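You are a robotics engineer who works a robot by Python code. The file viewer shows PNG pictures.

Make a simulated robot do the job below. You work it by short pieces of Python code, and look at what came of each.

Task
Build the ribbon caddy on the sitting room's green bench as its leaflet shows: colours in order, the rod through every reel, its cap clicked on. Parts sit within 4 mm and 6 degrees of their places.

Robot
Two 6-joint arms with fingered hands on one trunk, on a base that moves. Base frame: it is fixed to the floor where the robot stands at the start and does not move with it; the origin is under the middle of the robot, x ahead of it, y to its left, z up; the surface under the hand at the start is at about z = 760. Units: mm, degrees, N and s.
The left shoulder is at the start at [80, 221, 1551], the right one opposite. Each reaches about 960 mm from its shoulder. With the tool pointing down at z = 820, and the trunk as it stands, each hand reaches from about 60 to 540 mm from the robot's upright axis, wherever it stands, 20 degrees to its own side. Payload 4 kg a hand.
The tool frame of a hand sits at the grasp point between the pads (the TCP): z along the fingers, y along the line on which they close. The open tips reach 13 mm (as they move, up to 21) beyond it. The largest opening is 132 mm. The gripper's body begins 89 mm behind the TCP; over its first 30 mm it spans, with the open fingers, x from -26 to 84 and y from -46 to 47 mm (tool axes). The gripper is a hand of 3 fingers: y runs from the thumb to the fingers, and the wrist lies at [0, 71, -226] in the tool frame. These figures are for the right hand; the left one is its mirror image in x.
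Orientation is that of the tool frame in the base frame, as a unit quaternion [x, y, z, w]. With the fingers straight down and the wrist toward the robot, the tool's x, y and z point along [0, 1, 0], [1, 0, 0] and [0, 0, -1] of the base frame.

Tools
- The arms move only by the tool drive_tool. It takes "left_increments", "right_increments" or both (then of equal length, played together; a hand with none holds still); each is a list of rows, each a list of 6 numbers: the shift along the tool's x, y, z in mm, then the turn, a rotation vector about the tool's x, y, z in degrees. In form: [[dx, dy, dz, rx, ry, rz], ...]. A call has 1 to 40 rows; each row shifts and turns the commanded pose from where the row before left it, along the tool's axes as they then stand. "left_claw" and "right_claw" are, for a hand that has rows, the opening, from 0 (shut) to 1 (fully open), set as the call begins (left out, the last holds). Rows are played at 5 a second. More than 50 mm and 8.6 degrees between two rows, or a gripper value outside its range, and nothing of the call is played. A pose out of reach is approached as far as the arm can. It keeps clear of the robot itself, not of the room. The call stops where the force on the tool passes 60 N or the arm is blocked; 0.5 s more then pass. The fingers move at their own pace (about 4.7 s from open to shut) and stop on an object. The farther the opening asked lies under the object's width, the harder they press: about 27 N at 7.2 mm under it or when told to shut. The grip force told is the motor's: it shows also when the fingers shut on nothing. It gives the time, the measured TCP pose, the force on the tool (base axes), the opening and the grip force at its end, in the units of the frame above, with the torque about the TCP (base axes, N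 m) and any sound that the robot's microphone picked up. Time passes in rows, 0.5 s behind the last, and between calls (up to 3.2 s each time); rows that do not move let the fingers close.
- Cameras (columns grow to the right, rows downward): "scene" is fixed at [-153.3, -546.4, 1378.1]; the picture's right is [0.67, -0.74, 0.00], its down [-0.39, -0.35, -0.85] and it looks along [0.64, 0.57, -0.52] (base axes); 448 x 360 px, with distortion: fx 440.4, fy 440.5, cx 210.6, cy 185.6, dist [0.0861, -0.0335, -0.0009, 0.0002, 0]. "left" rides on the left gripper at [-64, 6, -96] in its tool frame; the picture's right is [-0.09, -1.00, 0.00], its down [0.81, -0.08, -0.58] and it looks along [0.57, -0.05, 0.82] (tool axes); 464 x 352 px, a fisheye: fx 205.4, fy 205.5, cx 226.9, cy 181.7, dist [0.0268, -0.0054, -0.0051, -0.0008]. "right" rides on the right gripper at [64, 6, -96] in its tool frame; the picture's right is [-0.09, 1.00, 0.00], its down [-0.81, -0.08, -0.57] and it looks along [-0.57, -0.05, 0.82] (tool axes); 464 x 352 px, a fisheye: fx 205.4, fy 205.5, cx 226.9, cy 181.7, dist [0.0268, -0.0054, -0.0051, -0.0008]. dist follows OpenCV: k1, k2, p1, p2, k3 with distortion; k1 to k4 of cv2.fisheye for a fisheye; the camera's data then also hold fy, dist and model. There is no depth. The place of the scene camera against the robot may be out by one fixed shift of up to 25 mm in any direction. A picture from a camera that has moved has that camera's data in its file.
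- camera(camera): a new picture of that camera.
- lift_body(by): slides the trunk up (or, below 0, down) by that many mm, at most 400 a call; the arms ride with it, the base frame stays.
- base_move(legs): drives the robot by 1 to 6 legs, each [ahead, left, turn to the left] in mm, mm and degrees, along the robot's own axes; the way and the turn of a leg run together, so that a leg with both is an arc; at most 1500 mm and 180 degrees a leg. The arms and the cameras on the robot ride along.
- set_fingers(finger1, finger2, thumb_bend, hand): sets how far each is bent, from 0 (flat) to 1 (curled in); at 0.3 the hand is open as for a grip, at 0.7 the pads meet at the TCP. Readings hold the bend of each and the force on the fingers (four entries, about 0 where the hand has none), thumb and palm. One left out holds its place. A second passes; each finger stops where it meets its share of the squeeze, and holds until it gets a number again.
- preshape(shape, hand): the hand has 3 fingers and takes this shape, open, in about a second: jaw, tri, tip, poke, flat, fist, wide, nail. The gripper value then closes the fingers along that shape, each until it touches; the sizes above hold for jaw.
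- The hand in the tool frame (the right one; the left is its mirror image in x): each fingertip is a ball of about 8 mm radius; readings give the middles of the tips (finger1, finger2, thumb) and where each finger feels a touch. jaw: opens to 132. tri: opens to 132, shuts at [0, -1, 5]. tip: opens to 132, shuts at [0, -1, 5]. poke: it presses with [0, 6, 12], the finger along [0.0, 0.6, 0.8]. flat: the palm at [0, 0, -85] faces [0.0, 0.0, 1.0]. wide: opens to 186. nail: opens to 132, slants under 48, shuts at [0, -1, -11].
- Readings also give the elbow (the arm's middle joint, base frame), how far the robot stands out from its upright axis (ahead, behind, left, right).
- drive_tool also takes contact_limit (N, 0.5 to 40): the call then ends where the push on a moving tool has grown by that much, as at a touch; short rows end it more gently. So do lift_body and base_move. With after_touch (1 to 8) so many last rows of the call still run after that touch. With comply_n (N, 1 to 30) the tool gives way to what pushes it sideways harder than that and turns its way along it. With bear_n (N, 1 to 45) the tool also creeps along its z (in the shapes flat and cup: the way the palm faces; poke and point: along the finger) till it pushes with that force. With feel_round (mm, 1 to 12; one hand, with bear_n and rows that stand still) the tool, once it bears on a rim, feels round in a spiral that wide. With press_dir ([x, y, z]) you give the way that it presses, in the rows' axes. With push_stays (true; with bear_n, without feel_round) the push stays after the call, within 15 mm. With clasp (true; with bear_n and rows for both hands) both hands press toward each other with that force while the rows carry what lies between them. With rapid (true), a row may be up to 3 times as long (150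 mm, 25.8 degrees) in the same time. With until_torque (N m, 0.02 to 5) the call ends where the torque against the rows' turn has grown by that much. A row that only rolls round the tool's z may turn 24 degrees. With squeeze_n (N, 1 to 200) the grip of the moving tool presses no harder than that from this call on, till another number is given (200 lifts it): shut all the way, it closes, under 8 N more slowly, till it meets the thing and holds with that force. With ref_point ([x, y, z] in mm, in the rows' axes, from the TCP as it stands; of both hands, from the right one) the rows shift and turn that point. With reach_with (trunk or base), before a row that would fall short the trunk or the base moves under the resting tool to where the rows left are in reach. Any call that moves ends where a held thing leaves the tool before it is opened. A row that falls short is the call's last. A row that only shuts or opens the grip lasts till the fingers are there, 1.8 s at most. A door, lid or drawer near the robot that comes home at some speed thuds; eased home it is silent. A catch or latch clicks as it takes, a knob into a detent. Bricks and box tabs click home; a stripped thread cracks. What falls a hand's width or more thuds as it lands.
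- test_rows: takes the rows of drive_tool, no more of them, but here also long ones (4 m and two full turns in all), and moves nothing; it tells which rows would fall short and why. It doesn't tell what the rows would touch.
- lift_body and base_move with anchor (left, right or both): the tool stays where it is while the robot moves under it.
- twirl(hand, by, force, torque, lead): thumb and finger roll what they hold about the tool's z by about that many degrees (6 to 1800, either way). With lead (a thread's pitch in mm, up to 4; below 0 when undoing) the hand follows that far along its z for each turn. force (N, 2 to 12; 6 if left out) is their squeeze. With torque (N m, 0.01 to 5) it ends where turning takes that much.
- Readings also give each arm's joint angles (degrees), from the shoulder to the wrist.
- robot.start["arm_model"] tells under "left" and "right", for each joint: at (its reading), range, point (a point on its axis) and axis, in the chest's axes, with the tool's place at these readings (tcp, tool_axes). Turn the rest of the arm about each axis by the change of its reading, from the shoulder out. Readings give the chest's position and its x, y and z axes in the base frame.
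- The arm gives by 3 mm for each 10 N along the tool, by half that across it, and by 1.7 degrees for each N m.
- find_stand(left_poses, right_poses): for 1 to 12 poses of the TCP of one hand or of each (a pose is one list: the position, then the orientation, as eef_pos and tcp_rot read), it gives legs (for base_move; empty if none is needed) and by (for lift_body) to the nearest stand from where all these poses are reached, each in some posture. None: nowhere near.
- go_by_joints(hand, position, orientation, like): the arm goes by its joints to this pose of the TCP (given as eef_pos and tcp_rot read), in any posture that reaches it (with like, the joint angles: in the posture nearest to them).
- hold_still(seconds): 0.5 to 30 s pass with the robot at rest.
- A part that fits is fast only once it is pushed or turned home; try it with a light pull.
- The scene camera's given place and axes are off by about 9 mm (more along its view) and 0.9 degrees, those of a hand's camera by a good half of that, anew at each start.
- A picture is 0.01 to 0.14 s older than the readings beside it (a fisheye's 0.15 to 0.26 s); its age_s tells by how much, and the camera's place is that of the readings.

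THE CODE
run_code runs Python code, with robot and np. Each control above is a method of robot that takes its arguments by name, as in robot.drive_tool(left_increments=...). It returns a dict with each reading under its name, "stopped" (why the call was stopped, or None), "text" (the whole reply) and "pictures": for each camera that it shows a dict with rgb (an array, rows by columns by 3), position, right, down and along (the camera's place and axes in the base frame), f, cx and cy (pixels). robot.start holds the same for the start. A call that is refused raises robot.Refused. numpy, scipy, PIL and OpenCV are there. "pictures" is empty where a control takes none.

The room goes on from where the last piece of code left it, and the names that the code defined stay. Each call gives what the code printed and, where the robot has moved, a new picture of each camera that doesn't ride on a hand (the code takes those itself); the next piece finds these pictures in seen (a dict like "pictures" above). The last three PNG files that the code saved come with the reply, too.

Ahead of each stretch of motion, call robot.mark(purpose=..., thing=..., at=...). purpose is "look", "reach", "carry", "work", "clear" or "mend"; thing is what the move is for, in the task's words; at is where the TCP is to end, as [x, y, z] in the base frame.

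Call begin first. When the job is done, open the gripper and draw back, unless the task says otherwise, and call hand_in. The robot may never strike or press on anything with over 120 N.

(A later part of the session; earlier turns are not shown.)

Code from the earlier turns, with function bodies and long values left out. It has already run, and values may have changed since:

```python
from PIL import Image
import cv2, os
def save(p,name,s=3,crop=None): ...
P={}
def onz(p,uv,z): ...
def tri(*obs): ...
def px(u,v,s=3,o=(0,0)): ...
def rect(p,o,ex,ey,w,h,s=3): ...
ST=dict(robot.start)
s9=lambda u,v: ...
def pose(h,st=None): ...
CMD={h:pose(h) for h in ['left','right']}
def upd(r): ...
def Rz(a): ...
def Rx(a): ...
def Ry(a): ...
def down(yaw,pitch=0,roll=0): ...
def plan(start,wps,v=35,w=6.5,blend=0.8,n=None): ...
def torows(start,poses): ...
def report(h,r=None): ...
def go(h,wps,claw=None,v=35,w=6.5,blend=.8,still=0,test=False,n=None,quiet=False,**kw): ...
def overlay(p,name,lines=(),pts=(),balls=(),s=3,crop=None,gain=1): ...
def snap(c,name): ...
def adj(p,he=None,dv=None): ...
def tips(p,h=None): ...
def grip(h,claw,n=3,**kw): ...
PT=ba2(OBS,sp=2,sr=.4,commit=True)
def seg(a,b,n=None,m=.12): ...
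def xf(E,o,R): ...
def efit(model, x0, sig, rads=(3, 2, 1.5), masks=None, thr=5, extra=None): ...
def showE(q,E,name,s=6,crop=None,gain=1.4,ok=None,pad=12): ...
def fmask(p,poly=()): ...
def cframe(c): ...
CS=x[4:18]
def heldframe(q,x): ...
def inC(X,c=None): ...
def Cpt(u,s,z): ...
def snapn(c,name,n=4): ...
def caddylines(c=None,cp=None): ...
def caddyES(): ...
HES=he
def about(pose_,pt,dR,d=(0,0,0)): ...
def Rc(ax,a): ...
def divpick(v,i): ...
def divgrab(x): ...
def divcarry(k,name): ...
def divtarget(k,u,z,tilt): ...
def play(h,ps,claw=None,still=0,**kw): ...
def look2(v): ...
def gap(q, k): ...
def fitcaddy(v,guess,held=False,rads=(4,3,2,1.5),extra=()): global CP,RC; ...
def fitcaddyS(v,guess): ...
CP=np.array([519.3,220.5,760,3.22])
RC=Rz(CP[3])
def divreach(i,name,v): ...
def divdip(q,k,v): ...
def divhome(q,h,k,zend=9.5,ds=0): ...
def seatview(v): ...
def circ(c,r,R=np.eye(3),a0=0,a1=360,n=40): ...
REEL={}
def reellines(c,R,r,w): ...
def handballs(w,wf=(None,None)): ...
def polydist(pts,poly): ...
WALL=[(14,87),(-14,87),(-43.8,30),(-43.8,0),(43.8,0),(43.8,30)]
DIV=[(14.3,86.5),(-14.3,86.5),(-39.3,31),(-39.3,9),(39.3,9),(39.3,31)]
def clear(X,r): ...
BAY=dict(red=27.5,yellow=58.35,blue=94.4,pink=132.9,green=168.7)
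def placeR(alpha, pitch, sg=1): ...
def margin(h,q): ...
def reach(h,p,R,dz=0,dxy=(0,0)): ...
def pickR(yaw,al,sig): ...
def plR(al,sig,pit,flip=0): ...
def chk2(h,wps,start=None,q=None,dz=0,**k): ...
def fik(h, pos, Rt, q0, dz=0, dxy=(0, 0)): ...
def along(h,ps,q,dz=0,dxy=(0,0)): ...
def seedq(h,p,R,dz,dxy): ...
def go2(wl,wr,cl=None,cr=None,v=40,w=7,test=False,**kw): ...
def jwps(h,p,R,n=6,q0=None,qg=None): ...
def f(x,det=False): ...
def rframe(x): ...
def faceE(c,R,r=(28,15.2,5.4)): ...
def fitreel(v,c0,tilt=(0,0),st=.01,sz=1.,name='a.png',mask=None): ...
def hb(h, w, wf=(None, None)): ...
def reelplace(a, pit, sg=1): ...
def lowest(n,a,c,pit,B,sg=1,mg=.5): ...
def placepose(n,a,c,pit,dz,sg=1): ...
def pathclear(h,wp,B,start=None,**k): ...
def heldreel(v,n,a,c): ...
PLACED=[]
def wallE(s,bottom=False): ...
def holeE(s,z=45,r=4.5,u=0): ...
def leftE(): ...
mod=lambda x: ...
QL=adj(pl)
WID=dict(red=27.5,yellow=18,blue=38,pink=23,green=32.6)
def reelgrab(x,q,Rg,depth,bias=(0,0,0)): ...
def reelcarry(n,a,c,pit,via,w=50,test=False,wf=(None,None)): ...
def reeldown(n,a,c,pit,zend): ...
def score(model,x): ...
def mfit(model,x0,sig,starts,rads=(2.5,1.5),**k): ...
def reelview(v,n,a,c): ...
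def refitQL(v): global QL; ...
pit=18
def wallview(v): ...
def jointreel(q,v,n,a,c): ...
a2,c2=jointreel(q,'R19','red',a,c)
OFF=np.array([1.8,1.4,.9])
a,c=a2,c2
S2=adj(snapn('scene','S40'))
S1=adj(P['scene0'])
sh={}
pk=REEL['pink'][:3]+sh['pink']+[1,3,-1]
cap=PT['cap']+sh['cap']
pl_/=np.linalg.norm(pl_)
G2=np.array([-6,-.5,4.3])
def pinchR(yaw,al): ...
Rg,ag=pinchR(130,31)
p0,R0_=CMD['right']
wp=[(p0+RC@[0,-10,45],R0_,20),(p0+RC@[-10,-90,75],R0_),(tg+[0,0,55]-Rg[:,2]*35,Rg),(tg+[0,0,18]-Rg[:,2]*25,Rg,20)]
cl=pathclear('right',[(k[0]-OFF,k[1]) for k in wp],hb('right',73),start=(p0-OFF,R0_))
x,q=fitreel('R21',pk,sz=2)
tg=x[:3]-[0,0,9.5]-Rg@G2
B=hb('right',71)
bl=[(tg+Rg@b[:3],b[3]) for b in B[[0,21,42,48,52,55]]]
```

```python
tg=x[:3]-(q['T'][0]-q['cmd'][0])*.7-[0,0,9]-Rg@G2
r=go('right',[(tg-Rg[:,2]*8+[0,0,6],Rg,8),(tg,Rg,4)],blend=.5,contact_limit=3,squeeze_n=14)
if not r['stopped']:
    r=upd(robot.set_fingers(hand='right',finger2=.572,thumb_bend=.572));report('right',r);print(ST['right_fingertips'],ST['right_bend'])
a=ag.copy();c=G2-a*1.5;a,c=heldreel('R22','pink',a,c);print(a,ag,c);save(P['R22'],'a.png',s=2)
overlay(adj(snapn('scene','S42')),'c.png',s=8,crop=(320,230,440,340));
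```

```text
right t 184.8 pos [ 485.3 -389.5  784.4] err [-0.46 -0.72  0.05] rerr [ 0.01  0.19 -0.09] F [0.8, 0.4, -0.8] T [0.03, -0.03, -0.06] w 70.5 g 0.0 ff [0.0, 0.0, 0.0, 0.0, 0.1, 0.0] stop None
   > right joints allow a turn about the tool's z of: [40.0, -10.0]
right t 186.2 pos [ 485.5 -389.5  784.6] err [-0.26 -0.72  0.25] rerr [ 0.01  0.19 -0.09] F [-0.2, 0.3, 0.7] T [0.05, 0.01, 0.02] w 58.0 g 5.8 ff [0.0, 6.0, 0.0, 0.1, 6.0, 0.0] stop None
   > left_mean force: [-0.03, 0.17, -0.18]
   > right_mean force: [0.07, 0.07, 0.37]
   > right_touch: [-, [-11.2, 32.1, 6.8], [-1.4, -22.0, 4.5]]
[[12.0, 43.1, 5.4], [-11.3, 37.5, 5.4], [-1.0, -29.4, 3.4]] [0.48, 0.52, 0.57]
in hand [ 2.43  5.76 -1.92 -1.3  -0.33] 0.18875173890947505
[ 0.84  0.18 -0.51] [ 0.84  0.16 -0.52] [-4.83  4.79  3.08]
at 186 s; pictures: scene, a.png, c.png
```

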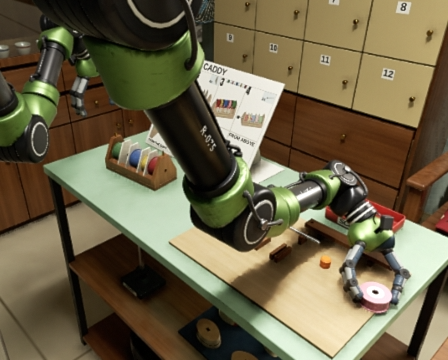

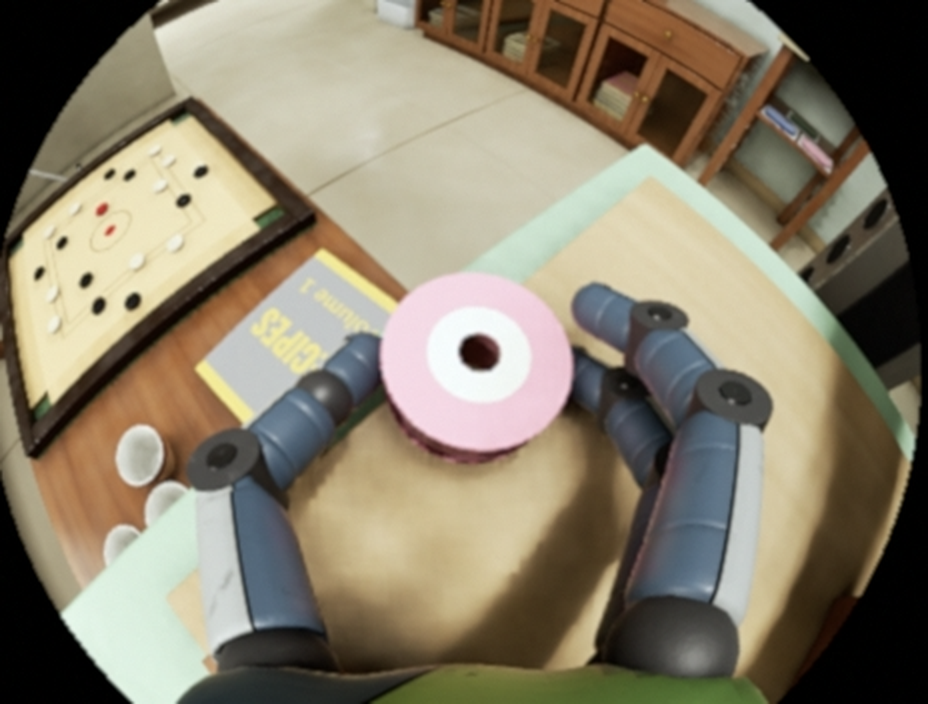

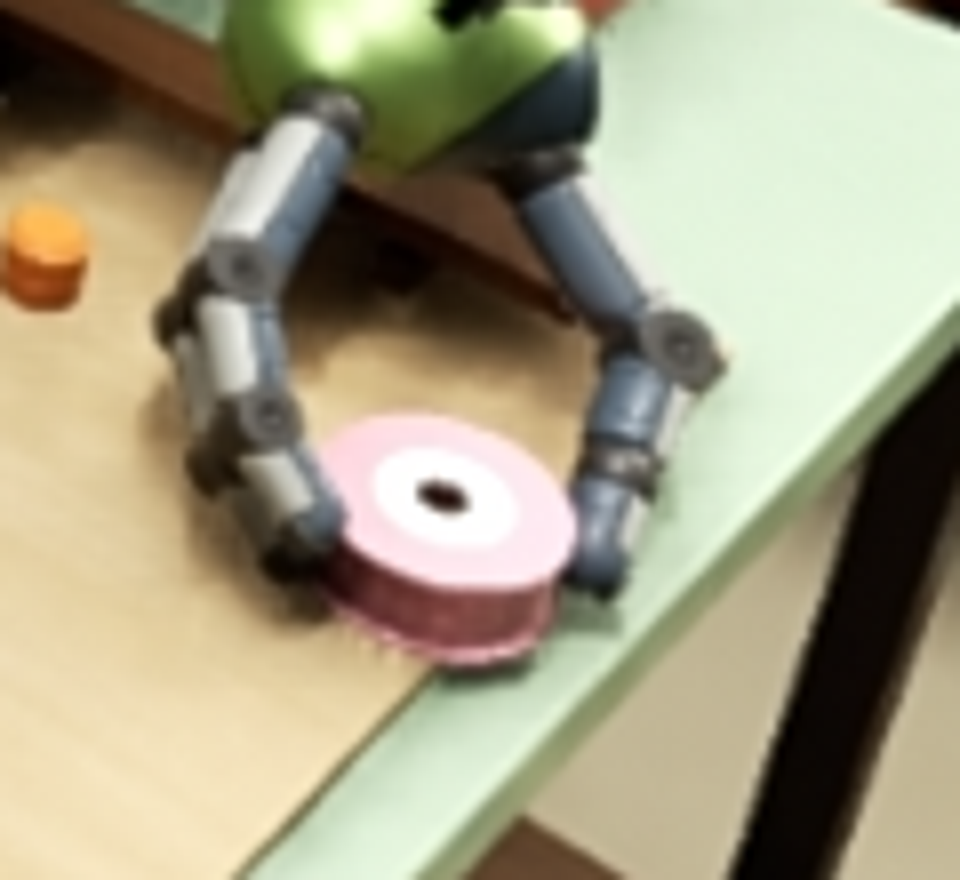

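```python
pit=10;robot.mark(purpose='carry',thing='pink reel',at=[float(k) for k in placepose('pink',a,c,pit,8)[0]])
p0,R0_=CMD['right'];go('right',[(p0+[0,0,12],R0_),(p0+[-8,25,30],R0_)],v=12)
a1,c1=heldreel('R23','pink',a,c);print(a1,c1)
if a1@a>.99 and ST['right_finger forces'][1]>3:
    a,c=a1,c1;OFF=np.array([3.2,3.,1.4]);DVR=np.array([-2.8,-2.5,-1.4,.1,-.15,-.35])
    pp=lambda dz:(placepose('pink',a,c,pit,dz)[0]+OFF,placepose('pink',a,c,pit,dz)[1])
    wp=[(p0+[-20,80,60],R0_),(pp(108)[0]+RC@[-15,-BAY['pink']-20,0],pp(0)[1]),pp(97),(*pp(75),15)]
    cl=pathclear('right',[(k[0]-OFF,k[1]) for k in wp],hb('right',51,(71,None)));print(cl,along('right',plan(CMD['right'],wp+[pp(8)]),ST['right_joint angles']));assert cl[0]>5
    go('right',wp,v=40,w=7)
    a,c=heldreel('R24','pink',a,c);q=reelview('R24','pink',a,c)
```

```text
right t 188.0 pos [ 478.2 -362.9  813.7] err [ 0.44  0.88 -0.65] rerr [-0.09  0.05 -0.12] F [-0.3, 1.1, -0.4] T [0.01, -0.01, 0.05] w 58.0 g 6.1 ff [0.0, 6.0, 0.0, 0.0, 6.1, 0.0] stop None
   > right_touch: [-, [-10.8, 31.9, 6.2], [-0.6, -21.6, 4.3]]
   > right joints allow a turn about the tool's z of: [50.0, -10.0]
in hand [-0.54  0.68 -0.04 -0.94  1.08] 0.22521133771307295
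[ 0.83  0.2  -0.53] [-5.23  5.3   3.19]
(np.float64(26.363931632787544), np.float64(39.7601571125806)) (array([ -44.99,   44.78,    0.  ,   35.46,   10.58,  -38.14, -140.34]), np.float64(6.724686680542234))
right t 193.8 pos [522.  350.5 880.4] err [ 0.4  -1.11  0.23] rerr [0.1  0.06 0.21] F [-1.0, 0.1, -0.7] T [0.01, -0.07, 0.0] w 58.0 g 6.2 ff [0.0, 6.0, 0.0, 0.0, 5.9, 0.1] stop None
   > right_touch: [-, [-11.1, 31.2, 5.2], [-1.1, -22.5, 3.1]]
   > right joints allow a turn about the tool's z of: [60.0, -20.0]
in hand [ 0.38  0.13 -0.11 -0.82 -1.3 ] 0.1361492372697216
fit 96.30229338571351 [-2.13 -2.87 -2.04  0.07 -0.23 -0.27] [0.15 0.11 0.13 0.08 0.09 0.06] 0.237776715301828
reel against its seat [ 1.21 -0.35 74.2 ] axis [-0.02 -1.   -0.02] cmd-true [2.11 2.9  2.3 ]
fit 84.25337943656251 [ 1.66 -0.78 72.82] [0.1  0.49 0.38] 0.17359167239922407
reel by left [ 1.66 -0.78 72.82]
at 194 s; pictures: scene, a.png, b.png
```

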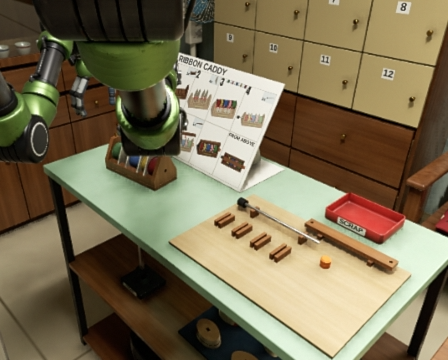

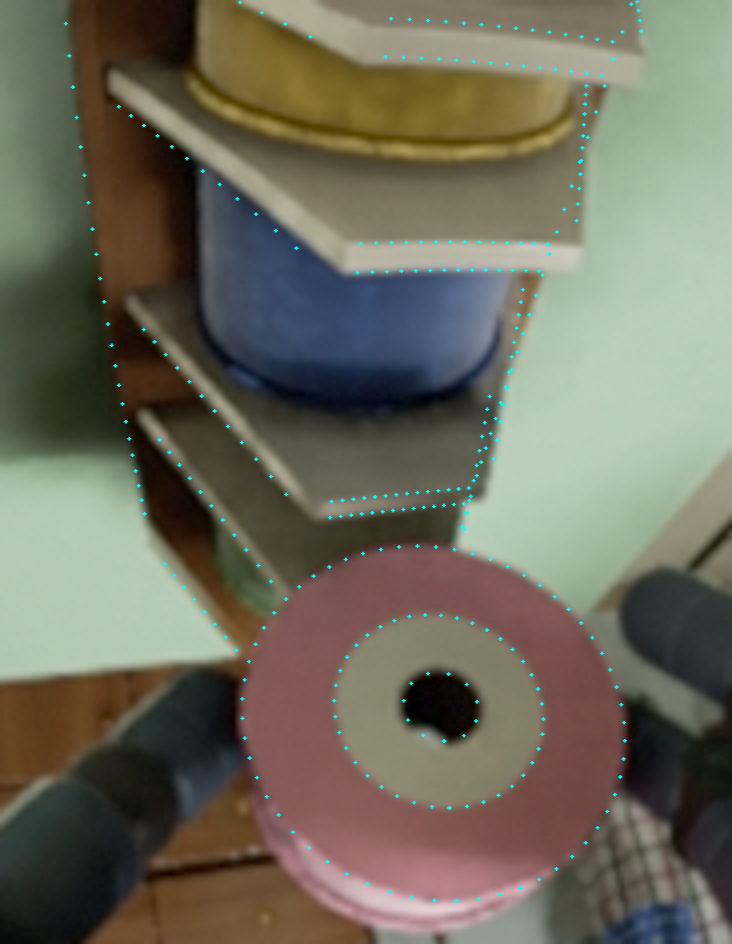

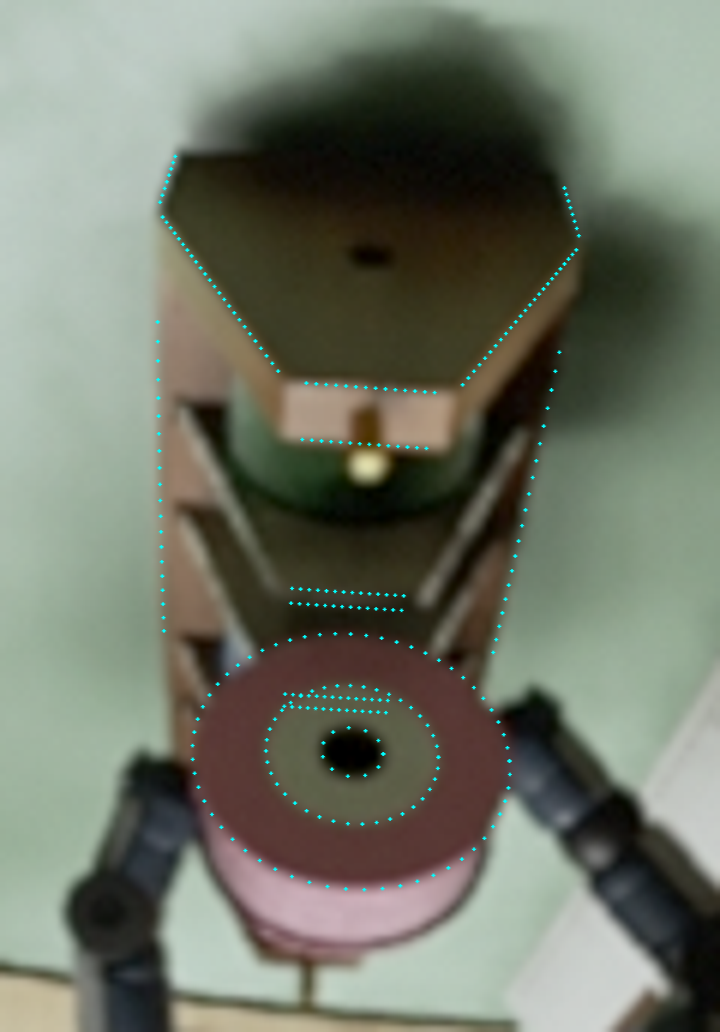

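```python
Bs=hb('right',41,(71,60));L=[(lowest('pink',a,c,k,Bs),k) for k in(6,10,13,16,20)];print(L);zend,pit=min(L)
OFF=np.array([1.9,3.1,2.6])
r=reeldown('pink',a,c,pit,zend+1)
save(snap('right','R25'),'a.png',s=2);save(snap('left','LR25'),'b.png',s=4,crop=(140,130,300,340))
```

```text
[(20, 6), (17, 10), (14, 13), (12, 16), (11, 20)]
Traceback (most recent call last):
  File "code78", line 4, in <module>
    r=reeldown('pink',a,c,pit,zend+1)
  File "code60", line 5, in reeldown
    r=play('right',[pp(z) for z in [73,70.5,67.5]+list(np.linspace(63,zend+7,k))+[zend+4,zend+2,zend]],contact_limit=2.5)
  File "code28", line 5, in play
    r=upd(robot.drive_tool(**a,**kw));CMD[h]=ps[-1];report(h,r)
          ~~~~~~~~~~~~~~~~^^^^^^^^^^
Refused: row 1 steps farther than a row can; nothing moved
at 194 s; pictures: scene
```

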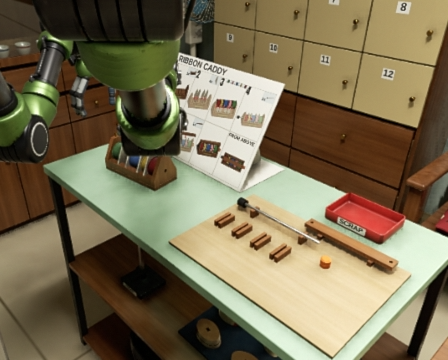

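```python
zs=[73,70.5,67.5]+list(np.linspace(63,20,10))+[17,15,13];pits=np.interp(zs,[25,67],[16,10])
ps=[(placepose('pink',a,c,k,z)[0]+OFF,placepose('pink',a,c,k,z)[1]) for z,k in zip(zs,pits)]
print(robot.test_rows(right_increments=torows(CMD['right'],ps))['text'])
r=play('right',ps,contact_limit=2.5);print('reel over seat',inC(pose('right')[0]+pose('right')[1]@c-OFF)-[0,BAY['pink'],45])
save(snap('right','R25'),'a.png',s=2);save(snap('left','LR25'),'b.png',s=4,crop=(140,130,300,340))
```

```text
every row is in reach
right fingertips at the last pose, as now bent (base frame): [[479.0, 333.0, 819.0], [481.0, 356.0, 829.0], [546.0, 362.0, 808.0]]
right t 197.6 pos [520.1 352.4 823.8] err [0.01 0.22 5.06] rerr [-0.04  0.09  0.  ] F [-0.7, -1.1, 0.1] T [0.0, 0.01, -0.02] w 63.6 g 2.1 ff [0.0, 2.2, 0.0, 0.1, 2.1, 0.0] stop stopped in row 16 (right hand): the force on the tool changed by as much as was asked; the commanded pose now lies on the row's line, as far along as the tool got
   > right_touch: [-, [-11.2, 27.1, 5.3], [-1.0, -27.5, 5.5]]
   > right joints allow a turn about the tool's z of: [10.0, -10.0]
   > stopped in row 16 (right hand): the force on the tool changed by as much as was asked; the commanded pose now lies on the row's line, as far along as the tool got
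sync [-0.3   0.03 -0.94] [ 0.05 -0.07  0.05] rms 0.5378489626134753
reel over seat [ 0.03  0.22 18.07]
at 198 s; pictures: scene, a.png, b.png
```

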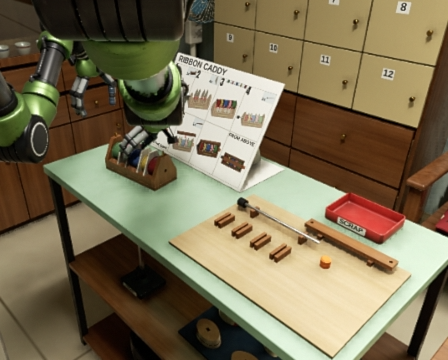

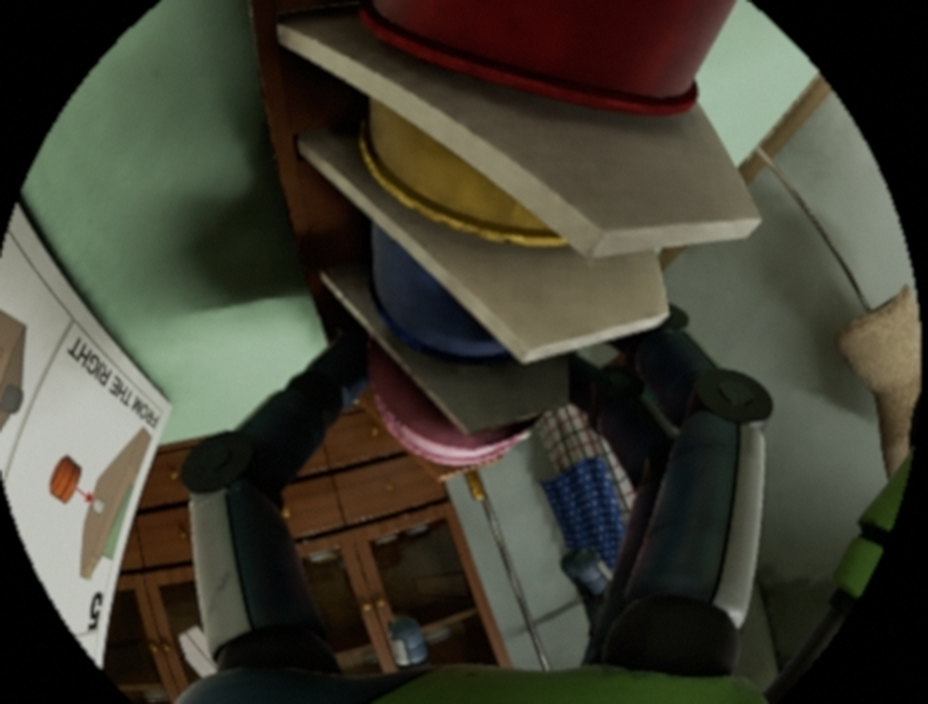

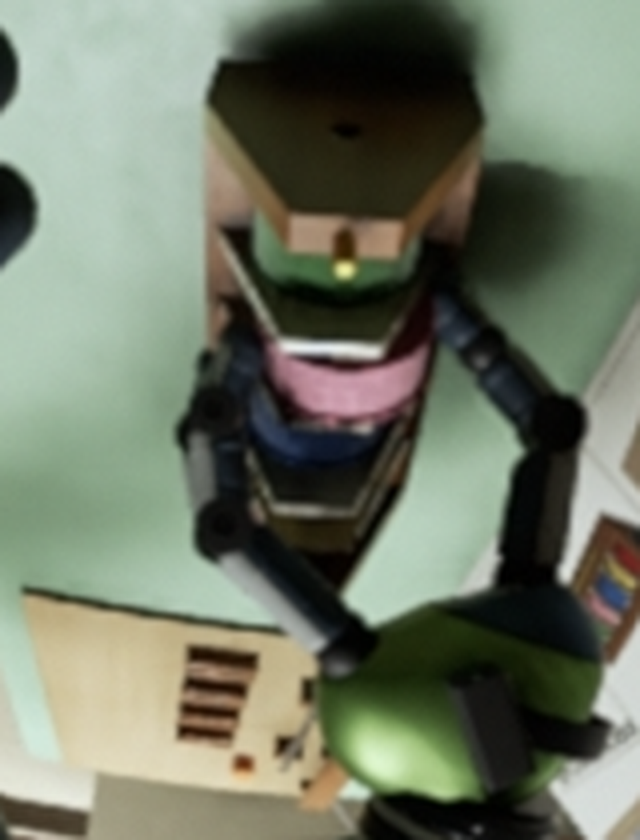

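```python
robot.mark(purpose='clear',thing='pink reel',at=[520,330,900])
grip('right',.6,n=2);PLACED.append('pink')
p0,R0_=CMD['right'];go('right',[(p0+[0,0,60],R0_,20),(p0+[0,-25,85],down(183)@Ry(-18))])
p=snapn('right','R26');p['dv']=DVR
ls=sum([reellines(Cpt(0,BAY[k],44.4),RC@Rx(90),28,WID[k]) for k in PLACED],[])
save(p,'a.png');refitQL('LR26');overlay(QL,'b.png',lines=[l[:21] for l in ls],s=6,crop=(170,130,290,300),gain=1.6);overlay(adj(snapn('scene','S43'),HES),'c.png',s=14,crop=(100,125,180,195),gain=1.4);
```

```text
right t 199.5 pos [520.4 352.3 824.1] err [ 0.6  -0.13  1.24] rerr [ 0.1   0.08 -0.08] F [-0.7, 0.6, -0.4] T [0.0, -0.01, -0.01] w 80.1 g 0.0 ff [0.0, 0.1, 0.1, 0.0, 0.0, 0.0] stop None
   > left_mean force: [0.06, 0.2, 0.08]
   > right_mean force: [0.24, 0.05, -0.07]
   > right joints allow a turn about the tool's z of: [10.0, -10.0]
  tips [[12.2, 48.2, 5.1], [-12.2, 47.2, 4.3], [0.4, -49.5, 3.8]]
right t 201.8 pos [520.3 327.8 907.8] err [ 0.5   0.37 -0.06] rerr [ 0.15  0.11 -0.03] F [-0.1, 0.2, 0.0] T [0.02, -0.02, 0.0] w 79.6 g 0.1 ff [0.1, 0.0, 0.0, 0.0, 0.0, 0.0] stop None
   > right joints allow a turn about the tool's z of: [80.0, -40.0]
fit 159.15442779079137 [-2.89 -0.41 -0.5   0.31 -0.05  0.34] [0.23 0.28 0.34 0.08 0.09 0.07] 0.11343323636380616
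at 202 s; pictures: scene, a.png, b.png, c.png
```

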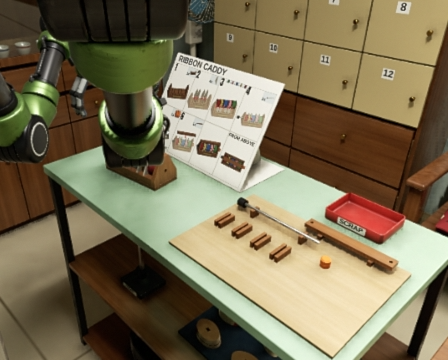

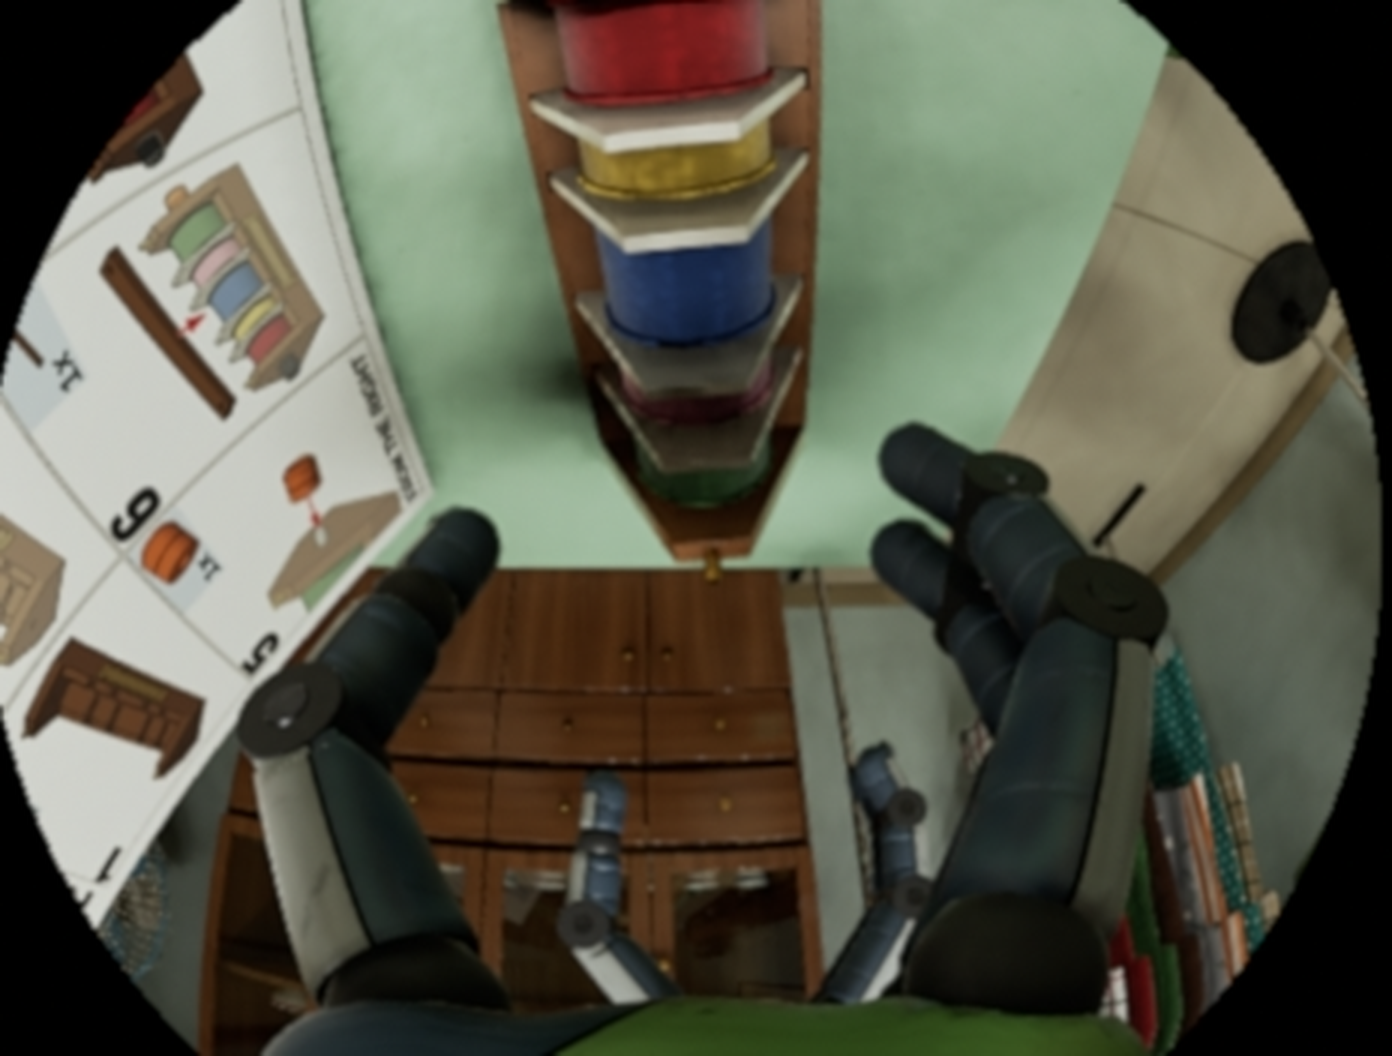

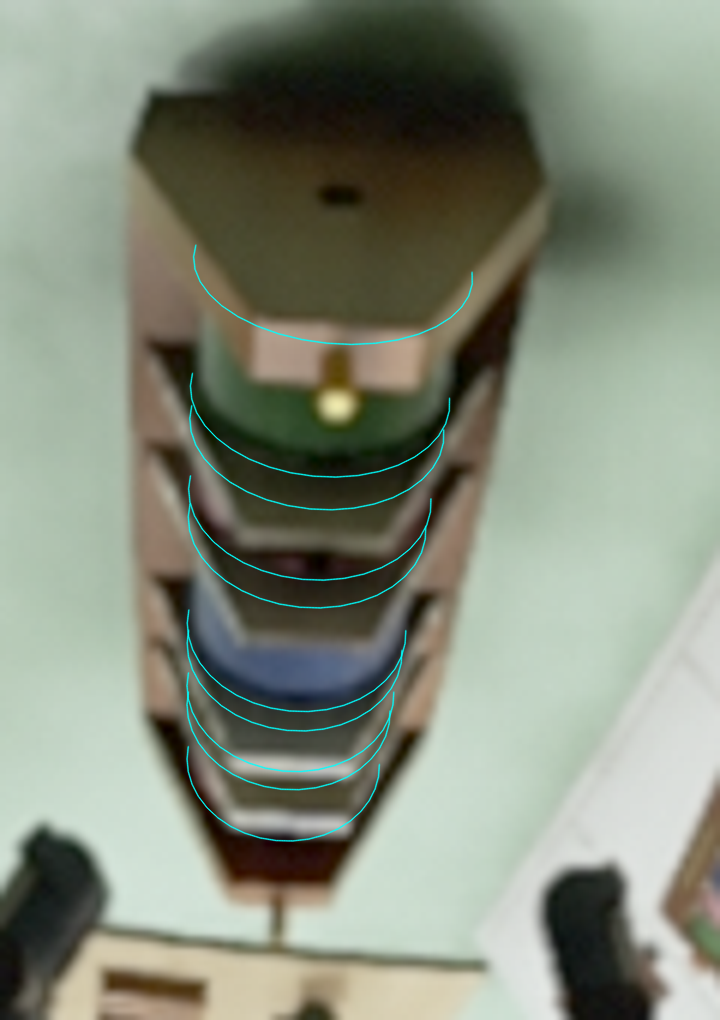

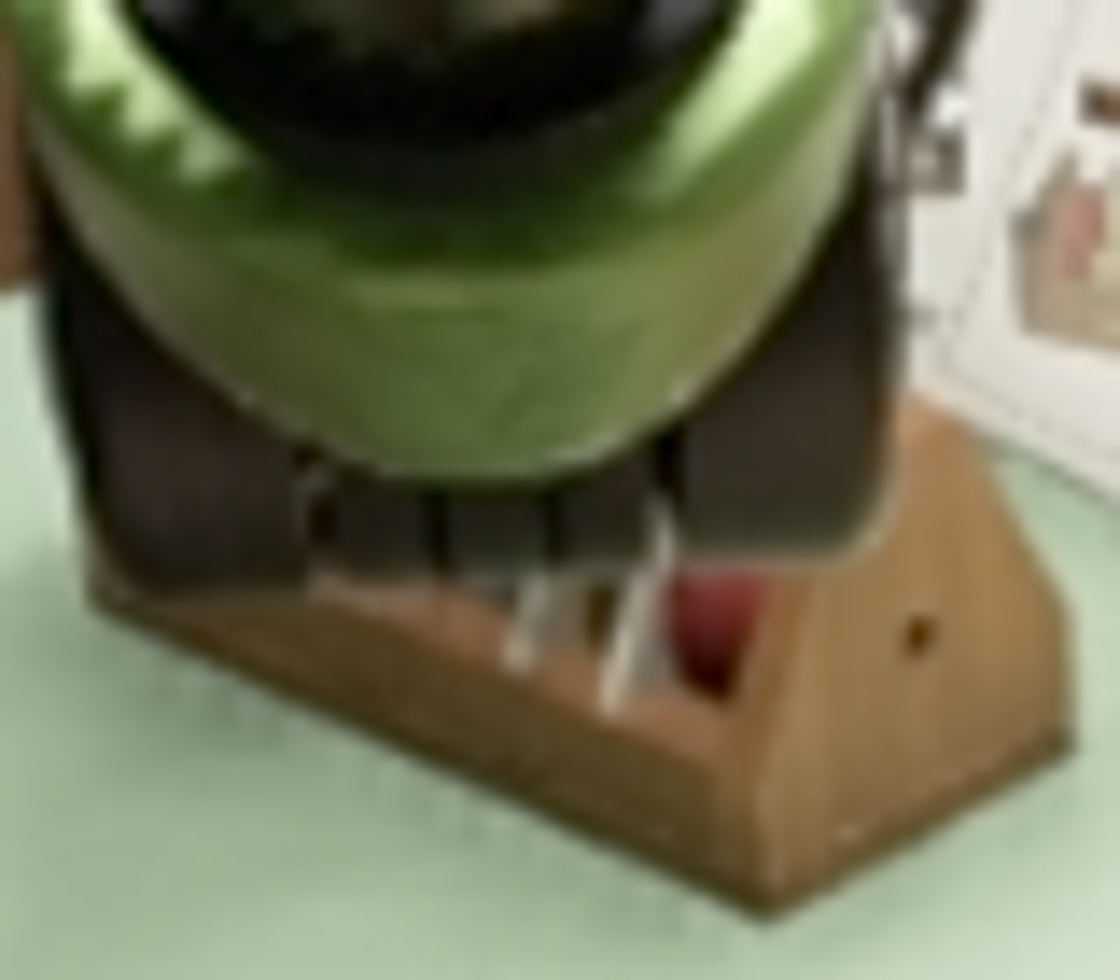

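```python
def plateview(v,dv0):
    p=P[v];p['dv']=dv0;q=adj(p);cam=inC(q['position']);E=[];m=fmask(p)&(np.mgrid[0:352,0:464][0]>135)
    for poly,s0,s1 in [(WALL,0,11.8)]+[(DIV,s-2,s+2) for s in CS[4:8]]+[(WALL,187,198.8)]:
        if s0>cam[1]+8:
            w1,z1=np.abs(poly[2]);w0,z0=np.abs(poly[1]);E+=[seg([w0,s,z0-.3],[-w0,s,z0-.3],14) for s in(s0,s1)]
            for sg in(1,-1):
                vis=(sg*cam[0]-w0)*(z0-z1)+(cam[2]-z0)*(w1-w0)>0;E+=[seg([sg*w1,s1 if vis else s0,z1],[sg*w0,s1 if vis else s0,z0-.3],12,.1)]
    E+=[seg([sg*43.8,max(cam[1],0),30],[sg*43.8,187,30],30,.02) for sg in(1,-1)];E=xf(np.concatenate(E),*cframe(CP))
    p['dv']=mfit(lambda x:[(adj(p,None,x),E)],dv0,[1,1,.7,.1,.1,.1],[[0,0,0],[0,2,0],[0,-2,0],[1.5,0,0],[-1.5,0,0]],masks=[m]);return adj(p),E
q,E=plateview('R26',DVR);EE=[E]
for n in BAY:
    md=lambda x:[(q,circ(Cpt(x[0],BAY[n]+WID[n]/2+x[1],x[2]),28,RC@Rx(90),a0=15,a1=165,n=40))]+([(QL,circ(Cpt(x[0],BAY[n]-WID[n]/2+.5+x[1],x[2]),28,RC@Rx(90),a0=20,a1=160,n=30))] if n in('green','blue') else [])
    print(n,end=' ');x=mfit(md,[0,0,43],[1,2,2],[[0,j,k] for j in(-2,0,2) for k in(-1,1)]);EE.append(md(x)[0][1])
showE(q,np.concatenate(EE),'a.png',s=6)
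def cylE(q,a,b,r,n=20,m=.05):
    a=np.array(a,float);b=np.array(b,float);d=(b-a)/np.linalg.norm(b-a);v=q['position']-a;v-=d*(v@d);D=np.linalg.norm(v);v/=D;w=np.cross(d,v);k=r/D
    return np.concatenate([seg(a+r*(k*v+s*np.sqrt(1-k*k)*w),b+r*(k*v+s*np.sqrt(1-k*k)*w),n,m) for s in(1,-1)])
vs=['L4','L5','L26','L21','L15'];qs=[adj(P[v]) for v in vs]
def md(x):
    A=x[:3];Bv=x[3:6];d=(Bv-A)/np.linalg.norm(Bv-A);return [(q,np.r_[cylE(q,A,Bv,x[6],50),cylE(q,A,A-d*17,x[7],8)]) for q in qs]
kn,e=tri((qs[0],px(695,113)),(qs[1],px(704,124)),(qs[2],px(160,148)));print(kn,e)
x=efit(md,np.r_[kn,PT['rodtip'],3,10],[2,.01,2,2,.01,2,1,1]);print('rod',x,efit.res,np.linalg.norm(x[3:6]-x[:3]));ROD=x
d=(x[3:6]-x[:3])/np.linalg.norm(x[3:6]-x[:3]);u=np.cross([0,0,1.],d)
im=[rect(adj(P[v]),x[:3]+d*s0-u*20,d,u,90,40,8) for v,s0 in[('L5',-35),('L26',150)]]
Image.fromarray(np.concatenate(im,1)).save('b.png')
Image.fromarray(np.concatenate([overlay(adj(P[v]),None,s=12,crop=(u-20,w-20,u+20,w+20),gain=1.3) for v,u,w in[('L26',325,96),('R12',123,110),('R26',57,184)]],1)).save('c.png')
```

```text
fit 139.41435441839485 [-2.7  -3.14  0.46  0.26 -0.06  0.05] [0.18 0.09 0.17 0.08 0.08 0.05] 0.298269148113979
red fit 24.34327905778226 [-0.73  0.65 40.31] [0.26 0.38 1.55] 0.22897524238530303
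yellow fit 35.30617038962229 [-0.2  -1.01 43.08] [0.15 0.51 1.18] 0.13521028414737474
blue fit 41.72614057557561 [ 0.07  1.63 39.83] [0.15 0.15 0.16] 0.29796677060900356
pink fit 20.182860522377332 [-0.93 -0.95 41.6 ] [0.17 1.14 1.15] 0.25694337496385733
green fit 36.04622639908537 [ 0.51  3.91 41.21] [0.2  0.15 0.14] 0.21828806167298415
[555.73 -25.21 789.28] [0.73 0.2  0.66]
rod [ 555.8   -25.21  785.44  540.73 -235.24  786.3     2.12   10.67] 0.49113958348056 210.57015538950955
at 202 s; pictures: a.png, b.png, c.png
```

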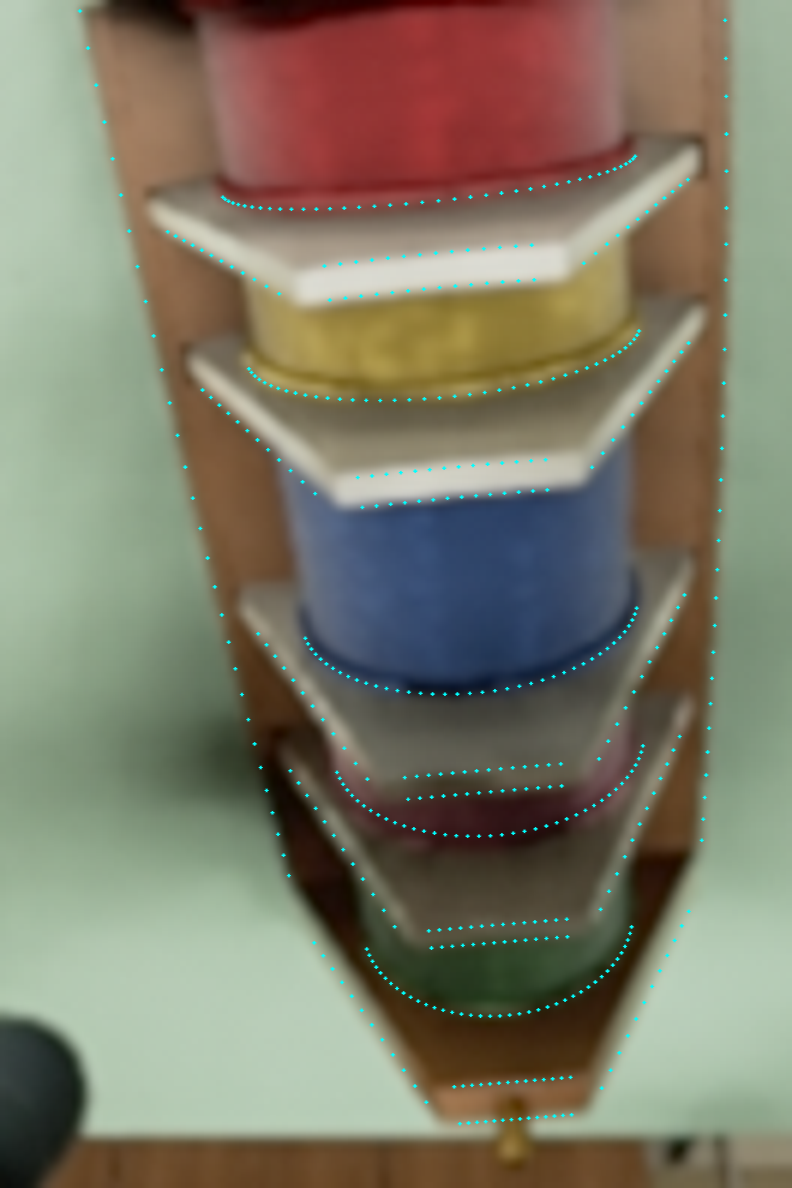

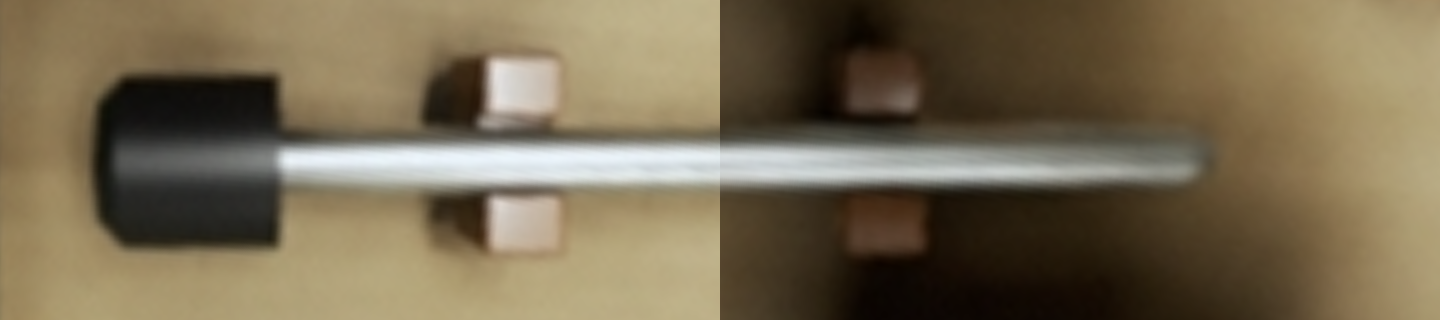

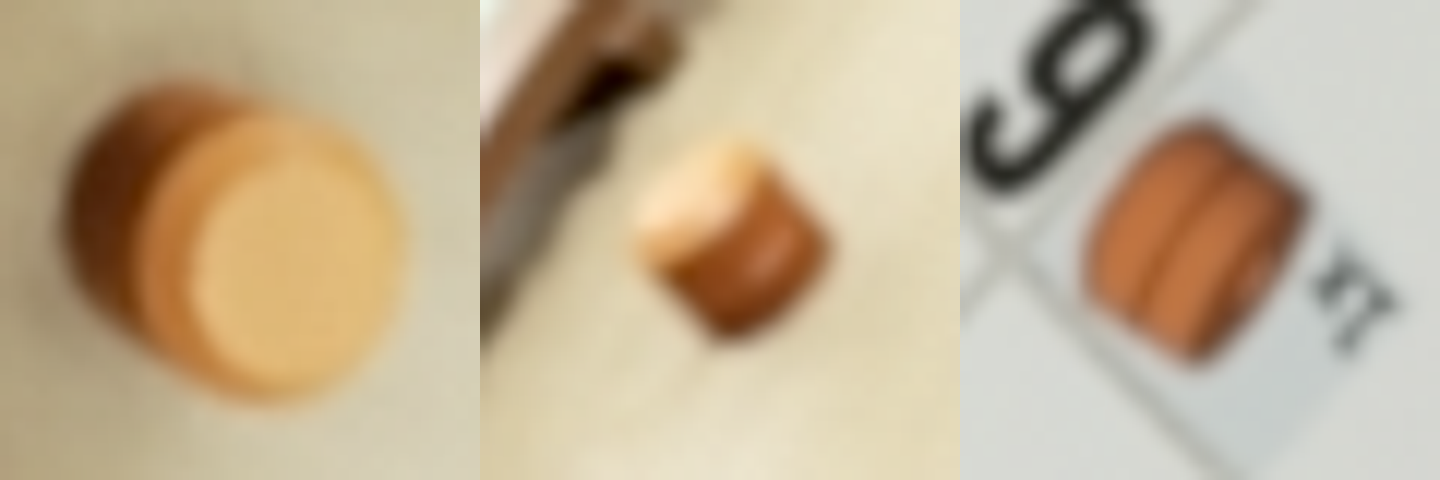

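```python
print(ST['chest position'])
capc=PT['cap']+sh['cap'];print(capc)
def pinchL(w=34.5):
    pl=np.array([12,np.sqrt(w*w-144),1.5]);return pl/np.linalg.norm(pl),np.array([6,-.5,4.3])
def capaxis(al):
    pl,_=pinchL();e=np.array([0,0,-1.]);e-=pl*(e@pl);e/=np.linalg.norm(e);f=np.cross(pl,e);f*=-np.sign(f[0]);return np.cos(np.radians(al))*f+np.sin(np.radians(al))*e
def align(a,b,A,B): return np.stack([A,B,np.cross(A,B)],1)@np.stack([a,b,np.cross(a,b)],1).T
def capPick(yaw,al): return align(capaxis(al),pinchL()[0],np.array([0,0,1.]),Rz(yaw)[:,0])
def capPlace(roll,al,a=None,pl=None):
    a=capaxis(al) if a is None else a;pl=pinchL()[0];pl=pl-a*(a@pl);pl/=np.linalg.norm(pl)
    return RC@align(a,pl,np.array([0,1.,0]),np.array([-np.cos(np.radians(roll)),0,np.sin(np.radians(roll))]))
GL=pinchL()[1];BL_=hb('left',20,(45,None))
for al in(30,45,60):
  print('alpha',al,'pick low',(11.5+(BL_[:,:3]-GL)@capPick(0,al)[2]-BL_[:,3]).min())
  for dz in(80,40,0,-50):
    pk_=[(yaw,int(seedq('left',capc-[0,0,6]-capPick(yaw,al)@GL,capPick(yaw,al),dz,(0,0))[0])) for yaw in range(30,166,15)]
    pl2=[(ro,int(seedq('left',Cpt(0,225,44)-capPlace(ro,al)@GL,capPlace(ro,al),dz,(0,0))[0]),int((44+(BL_[:,:3]-GL)@capPlace(ro,al)[2]-BL_[:,3]).min())) for ro in range(-60,61,15)]
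    print(dz,'pick',[k for k in pk_ if k[1]>0],'place',[k for k in pl2 if k[1]>0])
for dz in(120,80,40,0,-50):
    print(dz,'rod pick',[(p_,int(seedq('right',np.array([553,-85,790.]),down(-3,p_),dz,(0,0))[0])) for p_ in(10,20,30,40,50)],'insert',[(p_,[int(seedq('right',Cpt(0,s,49),down(183,p_),dz,(0,0))[0]) for s in(-170,-24)]) for p_ in(-30,-15,0,15)])
```

```text
[4.5, 2.2, 1342.5]
[ 512.07 -270.44  783.02]
alpha 30 pick low 1.8860235318575373
80 pick [(30, 16), (45, 27), (60, 29), (75, 24), (90, 10)] place [(-60, 10, 8), (-45, 27, 9), (-30, 32, 11), (-15, 34, 15), (0, 33, 20), (15, 22, 27)]
40 pick [(30, 32), (45, 39), (60, 41), (75, 38), (90, 29)] place [(-60, 19, 8), (-45, 27, 9), (-30, 30, 11), (-15, 30, 15), (0, 28, 20), (15, 26, 27), (30, 12, 24)]
0 pick [(30, 43), (45, 49), (60, 51), (75, 48), (90, 40), (105, 14)] place [(-60, 21, 8), (-45, 27, 9), (-30, 29, 11), (-15, 28, 15), (0, 24, 20), (15, 21, 27), (30, 20, 24)]
-50 pick [(30, 42), (45, 56), (60, 57), (75, 51), (90, 46), (105, 25), (120, 1)] place [(-60, 22, 8), (-45, 27, 9), (-30, 27, 11), (-15, 24, 15), (0, 20, 20), (15, 15, 27), (30, 12, 24), (45, 13, 20)]
alpha 45 pick low 0.9610456021890421
80 pick [(30, 17), (45, 26), (60, 30), (75, 28), (90, 20)] place [(-15, 4, 10)]
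40 pick [(30, 31), (45, 38), (60, 41), (75, 39), (90, 34), (105, 22)] place [(-45, 12, 6), (-30, 20, 7), (-15, 24, 10), (0, 22, 15), (15, 9, 22)]
0 pick [(30, 37), (45, 47), (60, 50), (75, 48), (90, 43), (105, 32), (120, 6)] place [(-60, 7, 3), (-45, 15, 6), (-30, 19, 7), (-15, 21, 10), (0, 22, 15), (15, 21, 22), (30, 6, 25)]
-50 pick [(30, 31), (45, 41), (60, 51), (75, 54), (90, 50), (105, 36), (120, 14)] place [(-60, 9, 3), (-45, 15, 6), (-30, 18, 7), (-15, 19, 10), (0, 18, 15), (15, 16, 22), (30, 14, 25)]
alpha 60 pick low 0.37946408746549487
80 pick [(45, 12), (60, 19), (75, 20), (90, 17), (105, 8)] place []
40 pick [(30, 19), (45, 27), (60, 32), (75, 33), (90, 31), (105, 25), (120, 14)] place []
0 pick [(30, 29), (45, 37), (60, 41), (75, 42), (90, 40), (105, 35), (120, 20)] place []
-50 pick [(30, 21), (45, 29), (60, 38), (75, 45), (90, 49), (105, 42), (120, 22), (135, 2)] place [(-45, 4, 0), (-30, 10, 4), (-15, 14, 7), (0, 16, 12), (15, 17, 13), (30, 8, 7)]
120 rod pick [(10, 10), (20, 15), (30, 23), (40, 33), (50, 44)] insert [(-30, [52, 23]), (-15, [51, 27]), (0, [34, 19]), (15, [25, -99])]
80 rod pick [(10, 1), (20, 7), (30, 15), (40, 25), (50, 37)] insert [(-30, [61, 37]), (-15, [44, 38]), (0, [30, 32]), (15, [23, 13])]
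40 rod pick [(10, -5), (20, 0), (30, 9), (40, 19), (50, 30)] insert [(-30, [57, 47]), (-15, [39, 47]), (0, [27, 41]), (15, [21, 27])]
0 rod pick [(10, -11), (20, -5), (30, 2), (40, 12), (50, 24)] insert [(-30, [50, 50]), (-15, [34, 50]), (0, [25, 40]), (15, [20, 34])]
-50 rod pick [(10, -19), (20, -13), (30, -5), (40, 4), (50, 15)] insert [(-30, [42, 50]), (-15, [29, 44]), (0, [22, 36]), (15, [18, 32])]
at 202 s; pictures: none, as the robot has not moved
```

```python
import inspect
s_=snap('scene','S200');l_=snap('left','L200');r_=snap('right','R200')
save(s_,'a.png',3);save(l_,'b.png',2.5);save(r_,'c.png',2.5)
print(ST['left_joint angles'],ST['right_joint angles'],ST['chest position'],ST['trunk travel left (down, up)'])
```

```text
(p, name, lines=(), pts=(), balls=(), s=3, crop=None, gain=1)
[35.7, 14.3, 0.0, 110.5, 20.4, -89.7, 153.6] [-51.8, 38.0, 0.0, 67.3, -20.8, -67.0, -123.0] [4.5, 2.2, 1342.5] [-595.0, 245.0]
at 202 s; pictures: a.png, b.png, c.png
```

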